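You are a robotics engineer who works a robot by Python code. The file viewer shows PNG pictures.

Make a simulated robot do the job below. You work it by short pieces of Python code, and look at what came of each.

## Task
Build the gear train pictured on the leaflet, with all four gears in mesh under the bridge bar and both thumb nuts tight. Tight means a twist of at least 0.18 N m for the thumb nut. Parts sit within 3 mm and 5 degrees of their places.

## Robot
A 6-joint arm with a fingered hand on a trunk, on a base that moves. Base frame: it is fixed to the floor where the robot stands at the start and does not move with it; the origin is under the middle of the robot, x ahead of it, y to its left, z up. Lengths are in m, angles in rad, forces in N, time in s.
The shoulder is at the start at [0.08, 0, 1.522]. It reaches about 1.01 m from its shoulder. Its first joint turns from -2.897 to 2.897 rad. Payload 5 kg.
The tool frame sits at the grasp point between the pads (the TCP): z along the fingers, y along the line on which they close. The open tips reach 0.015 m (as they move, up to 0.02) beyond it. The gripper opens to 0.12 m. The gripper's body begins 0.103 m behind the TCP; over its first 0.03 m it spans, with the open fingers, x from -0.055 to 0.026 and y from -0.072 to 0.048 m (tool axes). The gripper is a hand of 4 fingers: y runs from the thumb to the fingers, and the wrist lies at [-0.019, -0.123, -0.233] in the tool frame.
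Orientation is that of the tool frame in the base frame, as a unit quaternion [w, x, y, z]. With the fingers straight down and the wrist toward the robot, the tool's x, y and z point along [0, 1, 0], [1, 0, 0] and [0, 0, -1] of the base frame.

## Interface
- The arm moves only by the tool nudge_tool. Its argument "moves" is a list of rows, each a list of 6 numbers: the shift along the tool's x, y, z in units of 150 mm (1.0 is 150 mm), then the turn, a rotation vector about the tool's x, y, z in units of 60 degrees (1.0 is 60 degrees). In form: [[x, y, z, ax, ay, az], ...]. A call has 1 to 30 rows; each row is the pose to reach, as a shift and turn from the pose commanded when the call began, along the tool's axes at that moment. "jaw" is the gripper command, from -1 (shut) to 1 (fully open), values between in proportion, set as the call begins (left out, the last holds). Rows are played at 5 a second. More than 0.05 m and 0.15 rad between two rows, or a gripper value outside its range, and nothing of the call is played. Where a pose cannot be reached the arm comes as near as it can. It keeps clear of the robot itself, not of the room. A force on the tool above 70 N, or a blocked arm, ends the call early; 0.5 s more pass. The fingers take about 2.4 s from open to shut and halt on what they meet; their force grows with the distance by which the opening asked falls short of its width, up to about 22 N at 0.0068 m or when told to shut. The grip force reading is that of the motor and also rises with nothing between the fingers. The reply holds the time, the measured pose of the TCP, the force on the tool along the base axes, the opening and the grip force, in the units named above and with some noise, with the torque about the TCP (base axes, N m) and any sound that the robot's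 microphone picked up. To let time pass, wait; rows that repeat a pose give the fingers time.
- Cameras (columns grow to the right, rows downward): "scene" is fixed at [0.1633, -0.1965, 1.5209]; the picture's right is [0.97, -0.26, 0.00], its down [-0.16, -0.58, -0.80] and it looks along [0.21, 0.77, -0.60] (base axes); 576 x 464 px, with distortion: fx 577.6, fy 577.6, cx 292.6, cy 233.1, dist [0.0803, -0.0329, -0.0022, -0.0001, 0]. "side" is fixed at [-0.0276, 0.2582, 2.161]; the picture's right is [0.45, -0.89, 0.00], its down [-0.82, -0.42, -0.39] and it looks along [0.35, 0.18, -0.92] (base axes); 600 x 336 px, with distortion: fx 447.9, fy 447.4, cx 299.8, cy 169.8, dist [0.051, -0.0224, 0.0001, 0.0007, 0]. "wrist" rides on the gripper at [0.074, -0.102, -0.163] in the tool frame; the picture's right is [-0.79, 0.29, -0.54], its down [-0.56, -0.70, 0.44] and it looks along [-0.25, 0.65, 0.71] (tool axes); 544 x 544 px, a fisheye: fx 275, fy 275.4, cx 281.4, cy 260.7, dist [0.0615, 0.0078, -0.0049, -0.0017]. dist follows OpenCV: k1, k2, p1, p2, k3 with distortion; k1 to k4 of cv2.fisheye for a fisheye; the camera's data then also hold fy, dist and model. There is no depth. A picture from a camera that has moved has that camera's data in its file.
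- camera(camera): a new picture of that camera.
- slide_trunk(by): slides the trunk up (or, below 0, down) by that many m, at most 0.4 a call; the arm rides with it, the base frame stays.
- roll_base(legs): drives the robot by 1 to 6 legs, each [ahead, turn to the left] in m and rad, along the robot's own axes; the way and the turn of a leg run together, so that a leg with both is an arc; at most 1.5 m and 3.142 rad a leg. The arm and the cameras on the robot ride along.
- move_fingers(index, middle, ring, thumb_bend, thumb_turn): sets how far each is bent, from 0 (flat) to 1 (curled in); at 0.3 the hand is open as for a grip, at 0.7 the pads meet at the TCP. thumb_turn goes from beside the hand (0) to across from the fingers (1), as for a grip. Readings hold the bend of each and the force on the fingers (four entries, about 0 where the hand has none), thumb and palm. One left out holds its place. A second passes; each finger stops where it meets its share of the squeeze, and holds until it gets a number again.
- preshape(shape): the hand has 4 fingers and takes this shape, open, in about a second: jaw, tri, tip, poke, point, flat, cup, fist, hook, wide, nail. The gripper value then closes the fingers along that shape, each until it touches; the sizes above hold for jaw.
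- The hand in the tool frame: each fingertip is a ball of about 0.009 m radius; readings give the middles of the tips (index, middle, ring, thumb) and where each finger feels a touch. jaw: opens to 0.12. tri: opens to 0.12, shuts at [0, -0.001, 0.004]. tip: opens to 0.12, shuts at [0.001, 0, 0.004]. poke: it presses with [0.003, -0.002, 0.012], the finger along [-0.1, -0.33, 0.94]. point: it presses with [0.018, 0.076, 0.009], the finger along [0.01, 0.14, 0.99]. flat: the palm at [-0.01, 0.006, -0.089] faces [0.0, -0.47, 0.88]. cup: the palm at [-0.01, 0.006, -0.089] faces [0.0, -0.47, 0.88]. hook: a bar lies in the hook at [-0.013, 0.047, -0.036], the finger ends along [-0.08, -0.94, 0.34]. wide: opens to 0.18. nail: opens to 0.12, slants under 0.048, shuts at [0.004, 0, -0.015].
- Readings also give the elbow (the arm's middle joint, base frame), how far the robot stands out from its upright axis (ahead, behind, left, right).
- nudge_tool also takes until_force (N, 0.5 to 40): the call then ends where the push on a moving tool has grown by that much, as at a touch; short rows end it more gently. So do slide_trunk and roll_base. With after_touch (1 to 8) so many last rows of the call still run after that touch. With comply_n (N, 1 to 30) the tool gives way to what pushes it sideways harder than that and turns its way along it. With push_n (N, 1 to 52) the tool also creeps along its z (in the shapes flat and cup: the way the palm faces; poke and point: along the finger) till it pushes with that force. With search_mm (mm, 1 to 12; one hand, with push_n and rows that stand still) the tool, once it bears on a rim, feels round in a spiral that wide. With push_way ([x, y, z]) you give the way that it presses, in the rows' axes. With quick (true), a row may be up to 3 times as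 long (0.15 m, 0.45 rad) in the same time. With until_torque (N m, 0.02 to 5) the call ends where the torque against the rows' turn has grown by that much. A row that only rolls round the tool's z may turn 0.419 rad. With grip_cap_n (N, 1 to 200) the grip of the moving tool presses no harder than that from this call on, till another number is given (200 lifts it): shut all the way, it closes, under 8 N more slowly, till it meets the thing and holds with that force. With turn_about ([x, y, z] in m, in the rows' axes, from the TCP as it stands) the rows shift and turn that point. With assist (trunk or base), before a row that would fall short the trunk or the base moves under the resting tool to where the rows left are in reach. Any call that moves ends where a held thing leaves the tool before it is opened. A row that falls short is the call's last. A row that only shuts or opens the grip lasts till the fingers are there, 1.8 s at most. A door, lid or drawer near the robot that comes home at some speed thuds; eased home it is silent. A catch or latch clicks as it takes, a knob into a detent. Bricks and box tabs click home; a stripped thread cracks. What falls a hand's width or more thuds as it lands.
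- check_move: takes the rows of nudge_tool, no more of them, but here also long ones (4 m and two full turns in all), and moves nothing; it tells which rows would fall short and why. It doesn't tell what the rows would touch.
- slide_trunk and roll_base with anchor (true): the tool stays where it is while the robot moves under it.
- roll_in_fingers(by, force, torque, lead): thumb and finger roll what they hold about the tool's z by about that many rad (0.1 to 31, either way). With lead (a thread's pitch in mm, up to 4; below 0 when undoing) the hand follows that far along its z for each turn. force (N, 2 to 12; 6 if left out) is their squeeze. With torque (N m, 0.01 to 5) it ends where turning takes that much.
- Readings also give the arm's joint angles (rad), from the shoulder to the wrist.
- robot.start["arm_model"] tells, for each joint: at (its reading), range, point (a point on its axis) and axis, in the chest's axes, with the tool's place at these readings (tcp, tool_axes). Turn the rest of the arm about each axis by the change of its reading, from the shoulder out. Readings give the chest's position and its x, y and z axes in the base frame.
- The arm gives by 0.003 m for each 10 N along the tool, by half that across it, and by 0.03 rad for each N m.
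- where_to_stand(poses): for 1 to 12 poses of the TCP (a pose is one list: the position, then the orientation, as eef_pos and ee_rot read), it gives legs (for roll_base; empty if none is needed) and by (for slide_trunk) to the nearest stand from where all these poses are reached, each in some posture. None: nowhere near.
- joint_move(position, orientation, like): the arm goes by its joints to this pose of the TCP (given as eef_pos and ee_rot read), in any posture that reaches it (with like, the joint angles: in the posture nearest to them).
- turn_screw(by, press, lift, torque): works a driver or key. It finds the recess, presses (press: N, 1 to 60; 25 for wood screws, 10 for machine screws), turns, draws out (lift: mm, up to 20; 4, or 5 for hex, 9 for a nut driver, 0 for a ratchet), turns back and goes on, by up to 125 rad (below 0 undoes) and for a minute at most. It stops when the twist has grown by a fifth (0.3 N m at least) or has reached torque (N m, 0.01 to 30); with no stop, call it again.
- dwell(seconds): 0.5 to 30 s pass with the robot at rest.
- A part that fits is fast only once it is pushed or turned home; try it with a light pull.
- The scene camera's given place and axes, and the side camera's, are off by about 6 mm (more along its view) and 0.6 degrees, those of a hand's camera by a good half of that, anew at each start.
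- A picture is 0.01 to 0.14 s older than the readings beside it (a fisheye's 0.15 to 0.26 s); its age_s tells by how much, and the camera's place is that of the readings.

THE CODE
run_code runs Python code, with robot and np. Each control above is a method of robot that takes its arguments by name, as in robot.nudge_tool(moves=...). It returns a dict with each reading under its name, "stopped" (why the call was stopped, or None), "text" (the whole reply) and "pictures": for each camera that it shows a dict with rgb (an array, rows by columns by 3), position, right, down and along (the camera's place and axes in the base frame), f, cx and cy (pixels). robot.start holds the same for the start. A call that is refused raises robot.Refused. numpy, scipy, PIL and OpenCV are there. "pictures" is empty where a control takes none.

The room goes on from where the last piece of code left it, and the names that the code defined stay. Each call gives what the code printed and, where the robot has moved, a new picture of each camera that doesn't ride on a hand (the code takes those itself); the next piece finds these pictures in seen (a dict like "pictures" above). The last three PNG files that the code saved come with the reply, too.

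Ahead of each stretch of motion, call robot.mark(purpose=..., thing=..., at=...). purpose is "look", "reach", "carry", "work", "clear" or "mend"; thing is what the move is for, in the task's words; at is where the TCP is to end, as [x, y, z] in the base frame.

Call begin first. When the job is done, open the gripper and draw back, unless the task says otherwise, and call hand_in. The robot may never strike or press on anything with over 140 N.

Request:
begin()

```text
The code runs in /workdir/runs/start0.
time: 0.0
eef_pos: [0.0519, 0.5857, 1.0481]
ee_rot: [0.0, 0.707, 0.707, 0.0]
force: [-0.3, 0.2, 0.7]
torque: [0.01, -0.01, 0.0]
grip_width: 0.1194
grip_force: 0.0
shape: jaw
bend: [0.3, 0.3, 0.3, 0.3, 0.97]
finger forces: [0.0, 0.1, 0.0, 0.1, 0.0, 0.0]
fingertips: [[0.007, 0.068, 0.0036], [-0.014, 0.069, 0.0045], [-0.0365, 0.0691, 0.0005], [0.0002, -0.0692, 0.0022]]
joint angles: [-1.831, 0.572, 0.0, 1.347, -0.695, -2.002, 1.555]
elbow: [0.0165, 0.2469, 1.2011]
trunk travel left (down, up): [-0.801, 0.039]
robot x, y, heading: [-0.0007, 0.0024, 0.003]
stands out: [0.296, 0.296, 0.677, 0.338]
chest position: [0.0007, 0.0008, 1.5211]
chest axes: [[1.0, 0.0, 0.0], [0.0, 1.0, -0.0002], [0.0, 0.0002, 1.0]]
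at 0 s; pictures: scene, side
```

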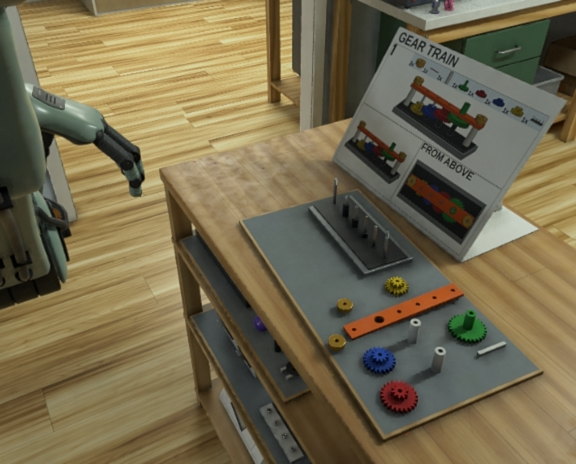

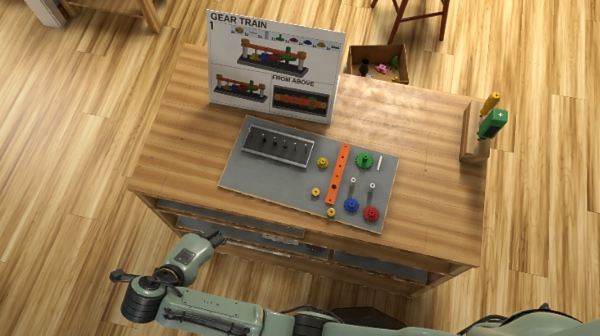

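```python
import numpy as np, cv2, os
from PIL import Image
print(robot.start.keys())
for k,v in robot.start.items():
    if k!='pictures': print(k, v)
for k,p in robot.start['pictures'].items():
    print(k, {a:(b if a!='rgb' else b.shape) for a,b in p.items()})
def save(name, rgb, box=None, s=1):
    im = Image.fromarray(np.asarray(rgb).astype(np.uint8))
    if box: im = im.crop(box)
    if s!=1: im = im.resize((int(im.width*s), int(im.height*s)), Image.BICUBIC)
    im.save(name)
P=robot.start['pictures']
save('leaf.png', P['scene']['rgb'], (320,20,576,270), 4)
save('parts.png', P['scene']['rgb'], (290,165,560,445), 4)
save('side.png', P['side']['rgb'], (190,0,420,240), 4.5)
print(os.getcwd())
```

```text
dict_keys(['stopped', 'text', 'time', 'eef_pos', 'ee_rot', 'force', 'torque', 'grip_width', 'grip_force', 'shape', 'bend', 'finger forces', 'fingertips', 'joint angles', 'elbow', 'trunk travel left (down, up)', 'robot x, y, heading', 'stands out', 'chest position', 'chest axes', 'pictures', 'arm_model'])
stopped None
text time: 0.0
eef_pos: [0.0519, 0.5857, 1.0481]
ee_rot: [0.0, 0.707, 0.707, 0.0]
force: [-0.3, 0.2, 0.7]
torque: [0.01, -0.01, 0.0]
grip_width: 0.1194
grip_force: 0.0
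shape: jaw
bend: [0.3, 0.3, 0.3, 0.3, 0.97]
finger forces: [0.0, 0.1, 0.0, 0.1, 0.0, 0.0]
fingertips: [[0.007, 0.068, 0.0036], [-0.014, 0.069, 0.0045], [-0.0365, 0.0691, 0.0005], [0.0002, -0.0692, 0.0022]]
joint angles: [-1.831, 0.572, 0.0, 1.347, -0.695, -2.002, 1.555]
elbow: [0.0165, 0.2469, 1.2011]
trunk travel left (down, up): [-0.801, 0.039]
robot x, y, heading: [-0.0007, 0.0024, 0.003]
stands out: [0.296, 0.296, 0.677, 0.338]
chest position: [0.0007, 0.0008, 1.5211]
chest axes: [[1.0, 0.0, 0.0], [0.0, 1.0, -0.0002], [0.0, 0.0002, 1.0]]
time 0.0
eef_pos [0.0519, 0.5857, 1.0481]
ee_rot [0.0, 0.707, 0.707, 0.0]
force [-0.3, 0.2, 0.7]
torque [0.01, -0.01, 0.0]
grip_width 0.1194
grip_force 0.0
shape jaw
bend [0.3, 0.3, 0.3, 0.3, 0.97]
finger forces [0.0, 0.1, 0.0, 0.1, 0.0, 0.0]
fingertips [[0.007, 0.068, 0.0036], [-0.014, 0.069, 0.0045], [-0.0365, 0.0691, 0.0005], [0.0002, -0.0692, 0.0022]]
joint angles [-1.831, 0.572, 0.0, 1.347, -0.695, -2.002, 1.555]
elbow [0.0165, 0.2469, 1.2011]
trunk travel left (down, up) [-0.801, 0.039]
robot x, y, heading [-0.0007, 0.0024, 0.003]
stands out [0.296, 0.296, 0.677, 0.338]
chest position [0.0007, 0.0008, 1.5211]
chest axes [[1.0, 0.0, 0.0], [0.0, 1.0, -0.0002], [0.0, 0.0002, 1.0]]
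arm_model {'at': [-1.8305, 0.57317, 0.0, 1.34722, -0.69534, -2.00259, 1.55579], 'range': [[-2.86234, 2.86234], [-1.15192, 2.16421], [0.0, 0.0], [0.03491, 2.56563], [-2.86234, 2.86234], [-2.00713, 2.00713], [-3.00197, 3.00197]], 'point': [[0.08, -0.0003, 0.1051], [0.08, -0.0003, 0.0001], [0.063, 0.0637, -0.1025], [0.015, 0.2446, -0.321], [-0.0147, 0.3561, -0.32], [-0.0704, 0.566, -0.2409], [-0.0283, 0.566, -0.2967]], 'axis': [[0.0, 0.0002, -1.0], [0.9665, 0.2568, 0.0001], [0.0, 0.0, 0.0], [0.9665, 0.2568, 0.0001], [-0.2412, 0.908, 0.3427], [0.7984, -0.015, 0.6019], [0.602, 0.0004, -0.7985]], 'slides': [False, False, False, False, False, False, False], 'tcp': [0.0525, 0.5855, -0.4738], 'tool_axes': [[-0.0002, 1.0, 0.0004], [1.0, 0.0002, 0.0002], [0.0002, 0.0004, -1.0]]}
scene {'position': array([ 0.1633, -0.1965,  1.5209]), 'right': array([ 0.9652, -0.2614,  0.    ]), 'down': array([-0.1575, -0.5815, -0.7982]), 'along': array([ 0.2086,  0.7704, -0.6024]), 'f': 577.6, 'cx': 292.6, 'cy': 233.1, 'fy': 577.6, 'dist': array([ 0.0803, -0.0329, -0.0022, -0.0001,  0.    ]), 'model': 'radial', 'age_s': 0.079, 'rgb': (464, 576, 3)}
wrist {'position': array([-0.0492,  0.66  ,  1.2101]), 'right': array([ 0.2882, -0.7897,  0.5415]), 'down': array([-0.7005, -0.5594, -0.4431]), 'along': array([ 0.6528, -0.2516, -0.7144]), 'f': 275.0, 'cx': 281.4, 'cy': 260.7, 'fy': 275.4, 'dist': array([ 0.0615,  0.0078, -0.0049, -0.0017]), 'model': 'fisheye', 'age_s': 0.21, 'rgb': (544, 544, 3)}
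side {'position': array([-0.0276,  0.2582,  2.161 ]), 'right': array([ 0.4543, -0.8909,  0.    ]), 'down': array([-0.8212, -0.4188, -0.3877]), 'along': array([ 0.3454,  0.1761, -0.9218]), 'f': 447.9, 'cx': 299.8, 'cy': 169.8, 'fy': 447.4, 'dist': array([ 0.051 , -0.0224,  0.0001,  0.0007,  0.    ]), 'model': 'radial', 'age_s': 0.106, 'rgb': (336, 600, 3)}
/workdir/runs/start0
at 0 s; pictures: leaf.png, parts.png, side.png
```

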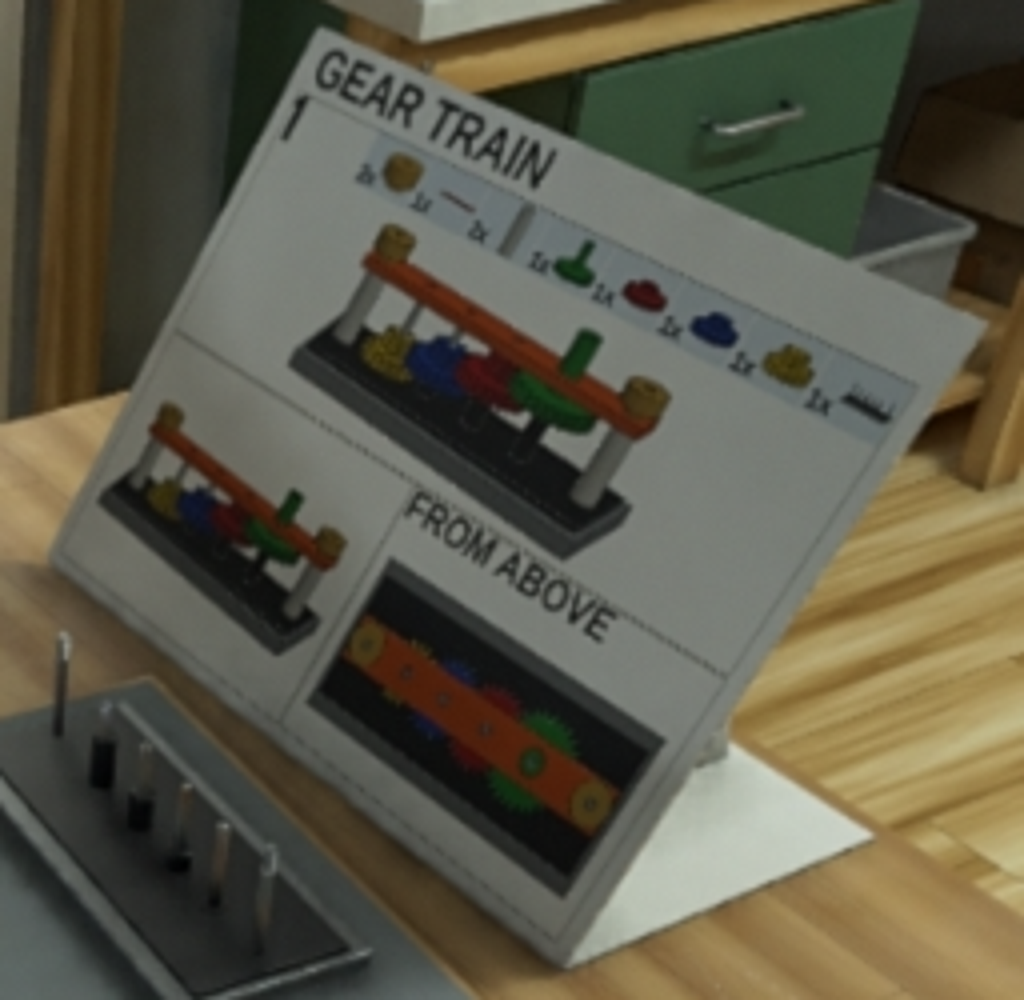

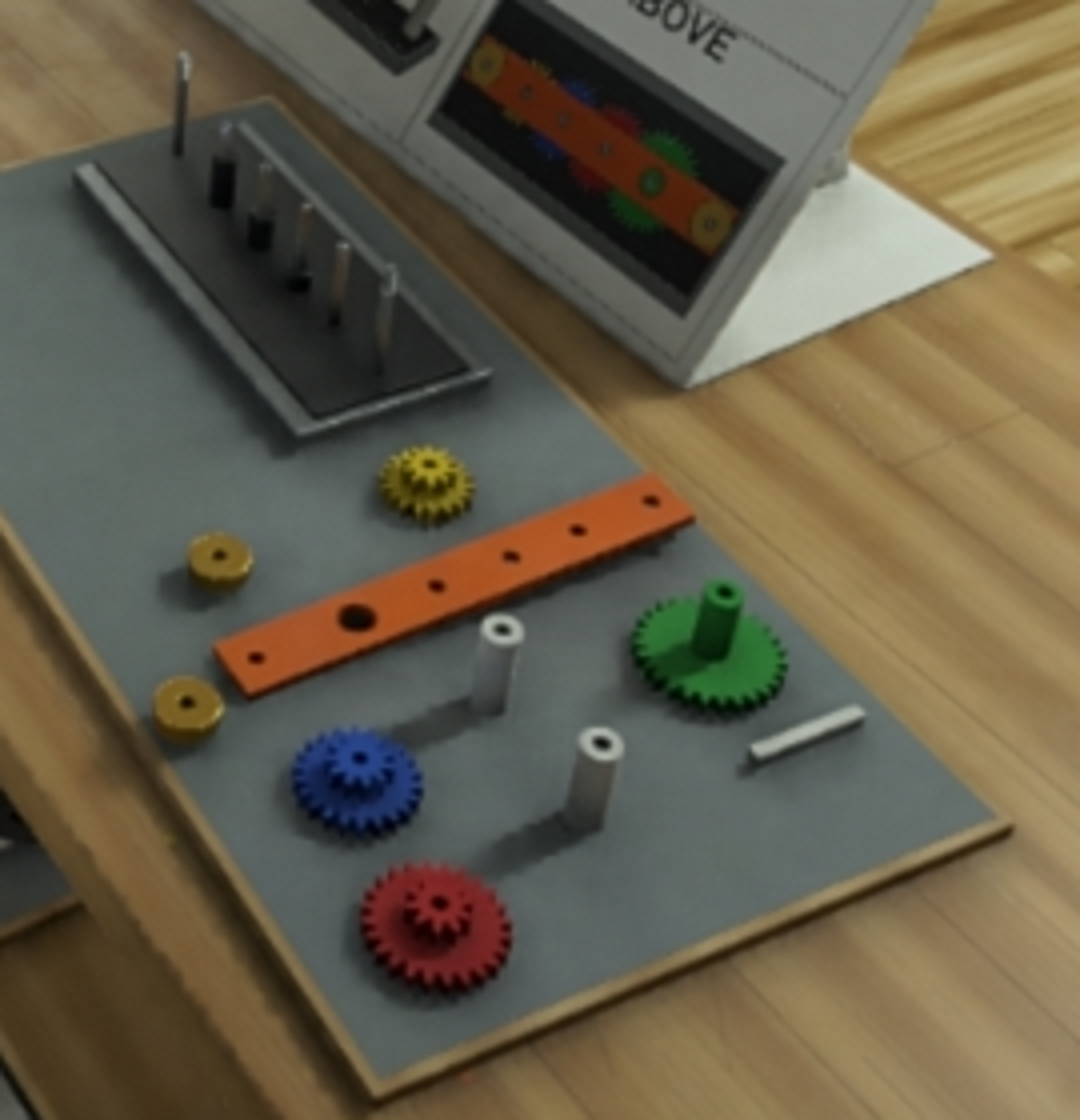

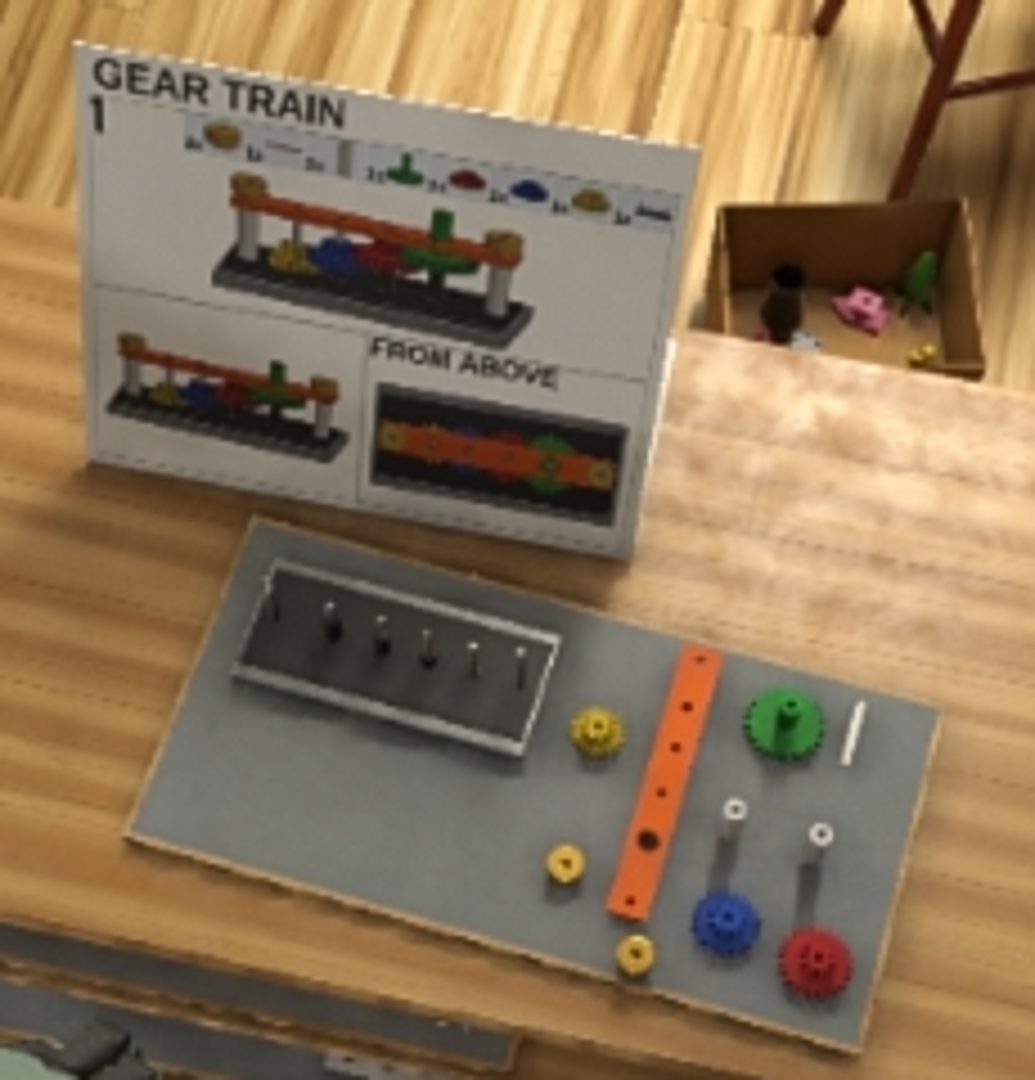

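```python
def grab(cam, n=8):
    ps=[robot.camera(camera=cam) for i in range(n)]
    ps=[p['pictures'][cam] for p in ps]
    q=dict(ps[-1]); q['rgb']=np.mean([p['rgb'].astype(float) for p in ps],0)
    return q
r=robot.camera(camera='wrist'); print(r['text'])
S0=grab('scene',12); D0=grab('side',12); W0=grab('wrist',8)
def gam(rgb,g=0.7): return 255*(np.clip(rgb,0,255)/255.)**g
save('w.png',W0['rgb'],None,2)
save('leaf.png', gam(S0['rgb']), (330,30,560,260), 5)
save('base.png', gam(S0['rgb']), (295,165,425,285), 8)
print(robot.camera(camera='scene')['text'])
```

```text
taken
taken
at 0 s; pictures: w.png, leaf.png, base.png
```

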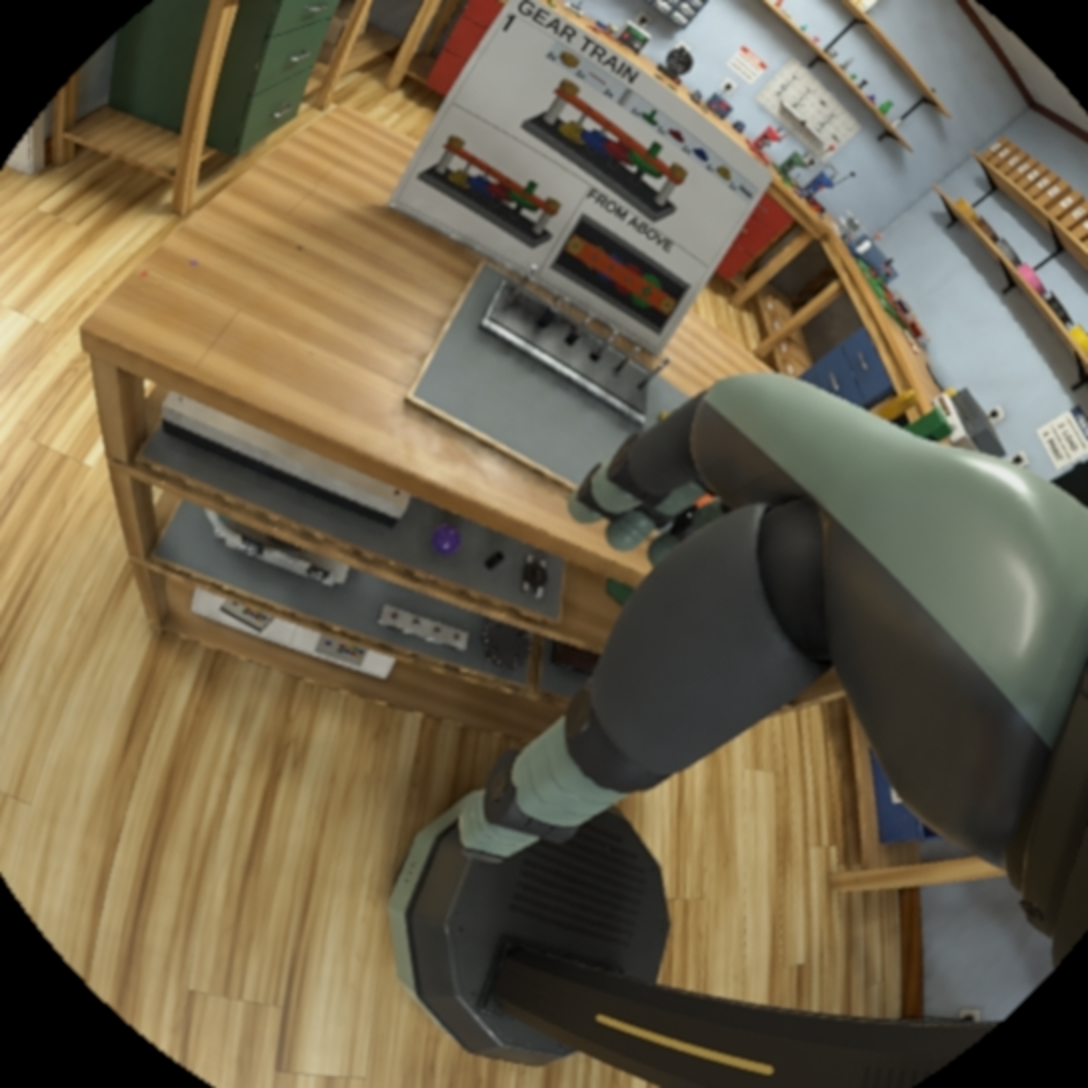

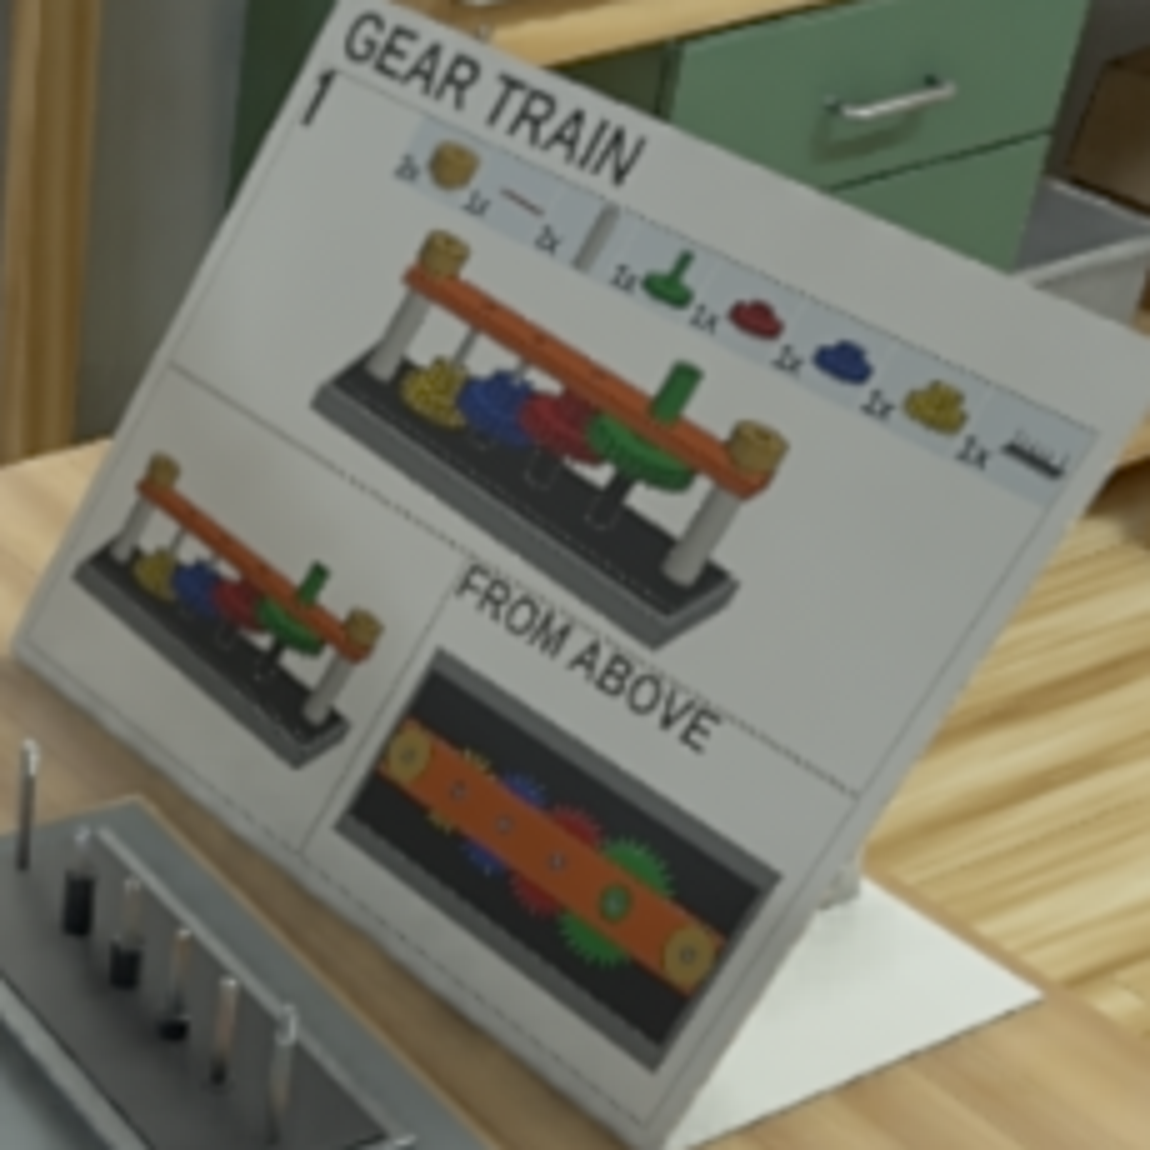

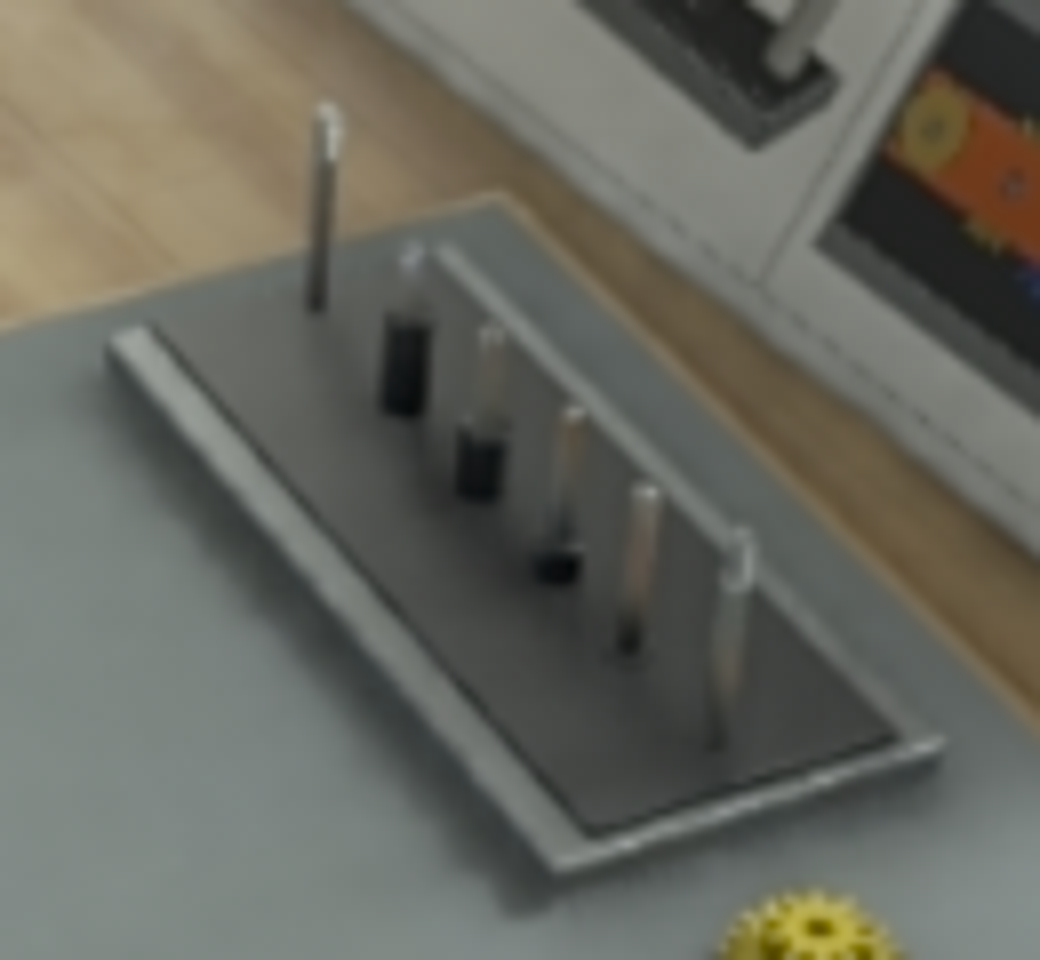

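```python
from scipy.spatial.transform import Rotation as Rot
from scipy.optimize import least_squares
from PIL import ImageDraw
def KR(c):
    K=np.array([[c['f'],0,c['cx']],[0,c['fy'],c['cy']],[0,0,1.]])
    R=np.array([c['right'],c['down'],c['along']],float)
    U,_,Vt=np.linalg.svd(R); R=U@Vt
    return K,R
def proj(c,X):
    K,R=KR(c); X=np.atleast_2d(X).astype(float); Y=(X-c['position'])@R.T
    if c['model']=='fisheye':
        r=np.hypot(Y[:,0],Y[:,1]); th=np.arctan2(r,Y[:,2]); k=c['dist']
        td=th*(1+k[0]*th**2+k[1]*th**4+k[2]*th**6+k[3]*th**8)
        s=td/np.maximum(r,1e-12)
        return np.c_[K[0,0]*Y[:,0]*s+K[0,2],K[1,1]*Y[:,1]*s+K[1,2]]
    return cv2.projectPoints(Y.reshape(-1,1,3),np.zeros(3),np.zeros(3),K,np.array(c['dist'],float))[0].reshape(-1,2)
def ray(c,uv):
    K,R=KR(c); uv=np.atleast_2d(uv).astype(float)
    if c['model']=='fisheye':
        x=(uv[:,0]-K[0,2])/K[0,0]; y=(uv[:,1]-K[1,2])/K[1,1]; td=np.hypot(x,y); th=td.copy(); k=c['dist']
        for i in range(20): th=td/(1+k[0]*th**2+k[1]*th**4+k[2]*th**6+k[3]*th**8)
        d=np.c_[np.sin(th)*x/np.maximum(td,1e-12),np.sin(th)*y/np.maximum(td,1e-12),np.cos(th)]
    else:
        n=cv2.undistortPoints(uv.reshape(-1,1,2),K,np.array(c['dist'],float)).reshape(-1,2)
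        d=np.c_[n,np.ones(len(n))]; d/=np.linalg.norm(d,axis=1)[:,None]
    return d@R
def onz(c,uv,z):
    d=ray(c,uv); t=(z-c['position'][2])/d[:,2]; return np.squeeze(c['position']+d*t[:,None])
def tri(obs):
    A=np.zeros((3,3)); b=np.zeros(3)
    for c,uv in obs:
        d=ray(c,uv)[0]; M=np.eye(3)-np.outer(d,d); A+=M; b+=M@c['position']
    X=np.linalg.solve(A,b)
    return X,[np.round(proj(c,X)[0]-uv,2) for c,uv in obs]
def zoom(name,c,box,s,g=0.8,pts=None,grid=10,lines=None):
    rgb=c['rgb'] if isinstance(c,dict) else c
    x0,y0,x1,y1=box
    M=np.array([[1/s,0,x0],[0,1/s,y0]])
    im=cv2.warpAffine(gam(rgb,g).astype(np.float32),M,(int((x1-x0)*s),int((y1-y0)*s)),flags=cv2.INTER_CUBIC|cv2.WARP_INVERSE_MAP)
    im=Image.fromarray(np.clip(im,0,255).astype(np.uint8)); d=ImageDraw.Draw(im)
    if grid:
        for x in range(int(np.ceil(x0/grid)*grid),int(x1),grid):
            d.line([((x-x0)*s,0),((x-x0)*s,8)],fill=(255,255,0)); d.text(((x-x0)*s+2,8),str(x),fill=(255,255,0))
        for y in range(int(np.ceil(y0/grid)*grid),int(y1),grid):
            d.line([(0,(y-y0)*s),(8,(y-y0)*s)],fill=(255,255,0)); d.text((10,(y-y0)*s-4),str(y),fill=(255,255,0))
    if pts is not None:
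        for u,v in np.atleast_2d(pts):
            x,y=(u-x0)*s,(v-y0)*s
            d.line([(x-4,y),(x+4,y)],fill=(255,0,255)); d.line([(x,y-4),(x,y+4)],fill=(255,0,255))
    if lines is not None:
        for L in lines:
            d.line([((u-x0)*s,(v-y0)*s) for u,v in L],fill=(0,255,255))
    im.save(name)
zoom('a.png',S0,(320,265,520,425),6)
zoom('b.png',D0,(300,135,400,225),12)
zoom('c.png',D0,(230,110,330,180),12)
```

```text
at 0 s; pictures: a.png, b.png, c.png
```

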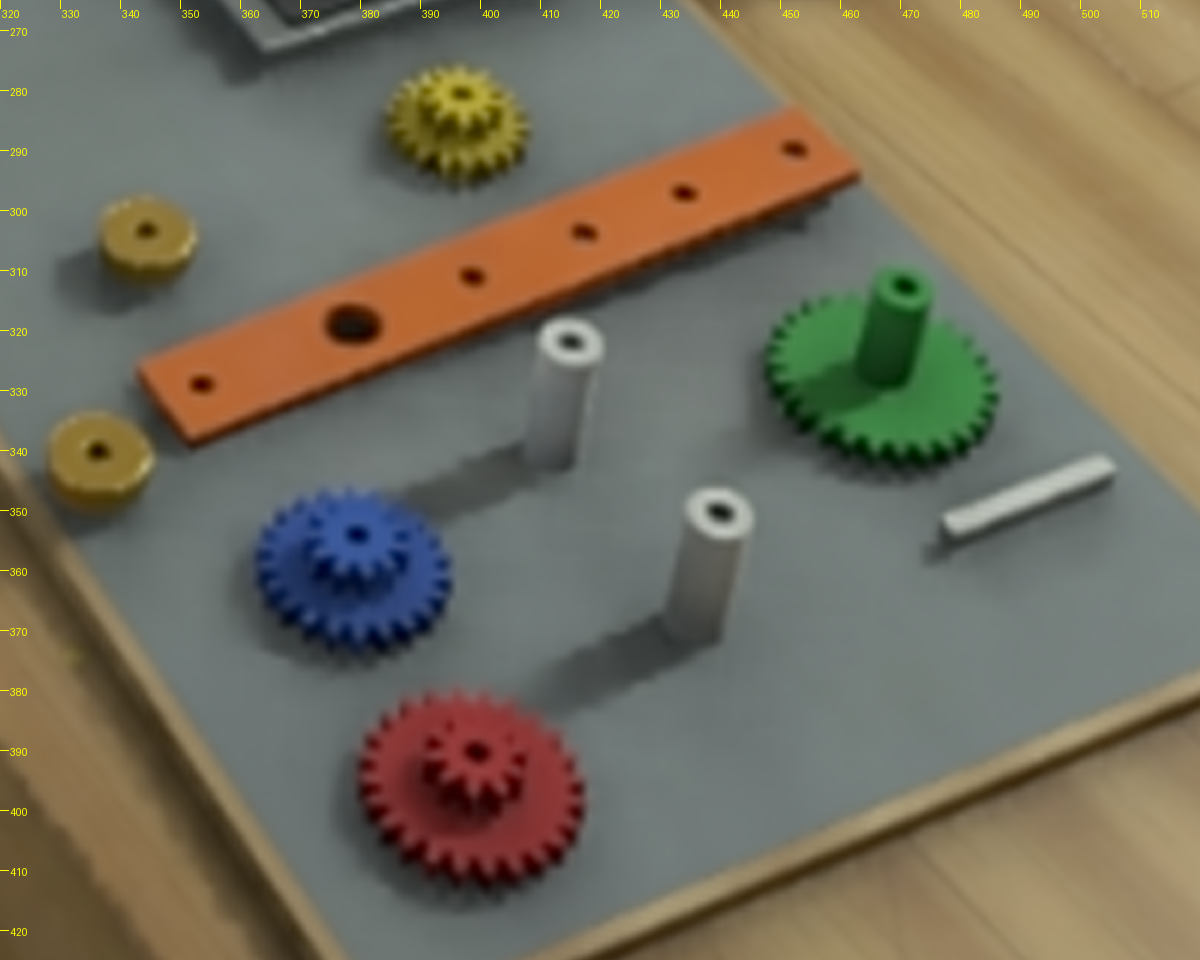

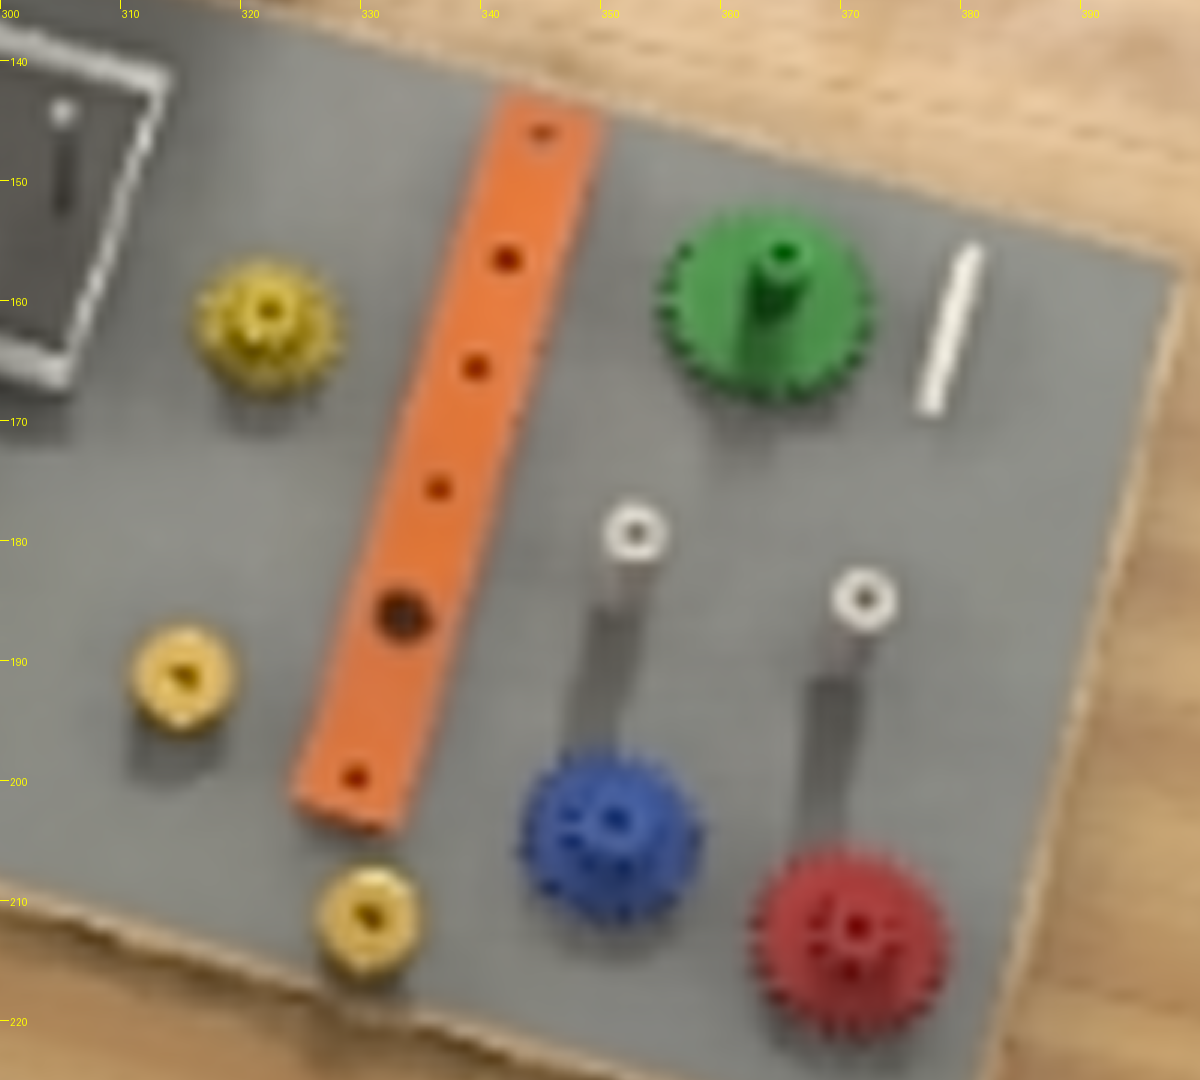

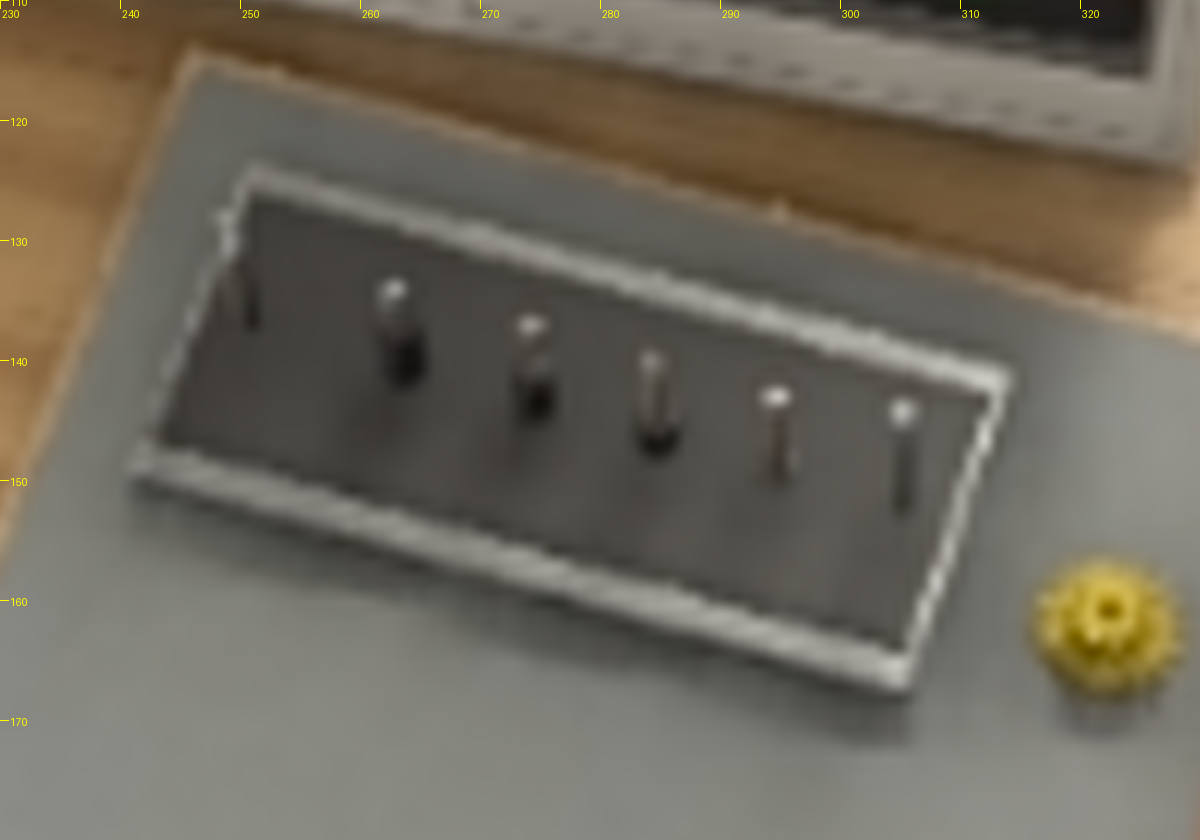

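```python
def sa(x,y): return np.array([320+x/6,265+y/6])
def sb(x,y): return np.array([300+x/12,135+y/12])
def sc(x,y): return np.array([230+x/12,110+y/12])
def sbase(x,y): return np.array([295+(x+.5)/8-.5,165+(y+.5)/8-.5])
OBS={
'yellow':(sa(461,93),sb(269,310)),
'blue':(sa(357,535),sb(615,819)),
'red':(sa(477,752),sb(857,927)),
'green':(sa(904,286),sb(784,254)),
'sp1':(sa(571,342),sb(636,533)),
'sp2':(sa(719,512),sb(865,598)),
'nut1':(sa(147,231),sb(184,676)),
'nut2':(sa(98,452),sb(370,916)),
'h0':(sa(202,384),sb(355,777)),
'h1':(sa(353,325),sb(403,616)),
'h2':(sa(472,277),sb(439,488)),
'h3':(sa(584,232),sb(475,367)),
'h4':(sa(684,193),sb(507,259)),
'h5':(sa(794,150),sb(542,133)),
'p0':(sbase(326,110),sc(222,215)),
'p1':(sbase(415,250),sc(394,290)),
'p2':(sbase(491,333),sc(531,325)),
'p3':(sbase(573,412),sc(652,361)),
'p4':(sbase(647,492),sc(776,397)),
'p5':(sbase(741,540),sc(903,411)),
'b0':(sbase(316,308),sc(251,325)),
'b4':(sbase(628,645),sc(780,478)),
'b5':(sbase(713,745),sc(902,510)),
'cA':(sbase(108,343),sc(130,468)),
'cB':(sbase(556,868),sc(906,686)),
'cC':(sbase(944,742),sc(1011,373)),
'cD':(sbase(440,243),sc(250,166)),
}
X0={}
for k,(a,b) in OBS.items():
    X,e=tri([(S0,a),(D0,b)]); X0[k]=X; print(k,np.round(X,4),e)
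for s in 'hp':
    print([round(np.linalg.norm((X0[f'{s}{i+1}']-X0[f'{s}{i}'])[:2]),4) for i in range(5)])
```

```text
yellow [0.5159 0.4539 0.8775] [array([-1.71,  0.61]), array([ 0.52, -0.79])]
blue [0.43   0.3157 0.8743] [array([-1.59,  0.59]), array([ 0.4, -0.7])]
red [0.4322 0.2503 0.8732] [array([-1.87,  0.67]), array([ 0.45, -0.77])]
green [0.5828 0.3392 0.8963] [array([-2.11,  0.64]), array([ 0.64, -0.82])]
sp1 [0.4939 0.3413 0.8977] [array([-1.91,  0.66]), array([ 0.54, -0.81])]
sp2 [0.5043 0.2828 0.8969] [array([-2.  ,  0.65]), array([ 0.55, -0.79])]
nut1 [0.4161 0.4295 0.8724] [array([-1.68,  0.65]), array([ 0.45, -0.82])]
nut2 [0.3797 0.36   0.8708] [array([-1.34,  0.53]), array([ 0.32, -0.64])]
h0 [0.4138 0.3796 0.8654] [array([-1.79,  0.69]), array([ 0.46, -0.85])]
h1 [0.4581 0.3872 0.8677] [array([-1.76,  0.65]), array([ 0.48, -0.81])]
h2 [0.4938 0.3938 0.8697] [array([-1.84,  0.65]), array([ 0.53, -0.83])]
h3 [0.528  0.3996 0.8721] [array([-1.85,  0.63]), array([ 0.55, -0.81])]
h4 [0.5593 0.405  0.8737] [array([-1.87,  0.62]), array([ 0.57, -0.8 ])]
h5 [0.5958 0.4122 0.8746] [array([-1.48,  0.48]), array([ 0.46, -0.62])]
p0 [0.4874 0.697  0.9362] [array([-1.34,  0.53]), array([ 0.46, -0.76])]
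p1 [0.494  0.651  0.9241] [array([-1.59,  0.62]), array([ 0.54, -0.87])]
p2 [0.5004 0.6148 0.9238] [array([-1.2 ,  0.47]), array([ 0.4 , -0.64])]
p3 [0.5072 0.5825 0.9221] [array([-1.73,  0.66]), array([ 0.57, -0.89])]
p4 [0.5118 0.5492 0.9229] [array([-1.6,  0.6]), array([ 0.52, -0.8 ])]
p5 [0.519  0.5164 0.9322] [array([-1.69,  0.63]), array([ 0.54, -0.82])]
b0 [0.4856 0.6934 0.8815] [array([-1.6 ,  0.63]), array([ 0.54, -0.9 ])]
b4 [0.5094 0.5469 0.8824] [array([-1.93,  0.72]), array([ 0.61, -0.97])]
b5 [0.5175 0.5151 0.8774] [array([-1.78,  0.65]), array([ 0.56, -0.87])]
cA [0.4363 0.7039 0.8734] [array([-1.18,  0.47]), array([ 0.38, -0.69])]
cB [0.4742 0.4928 0.8709] [array([-1.21,  0.46]), array([ 0.36, -0.6 ])]
cC [0.569  0.5082 0.8726] [array([-1.9 ,  0.67]), array([ 0.62, -0.89])]
cD [0.528  0.7186 0.8777] [array([-1.13,  0.44]), array([ 0.39, -0.63])]
[np.float64(0.0449), np.float64(0.0364), np.float64(0.0347), np.float64(0.0317), np.float64(0.0372)]
[np.float64(0.0465), np.float64(0.0368), np.float64(0.0329), np.float64(0.0337), np.float64(0.0336)]
at 0 s; pictures: none, as the robot has not moved
```

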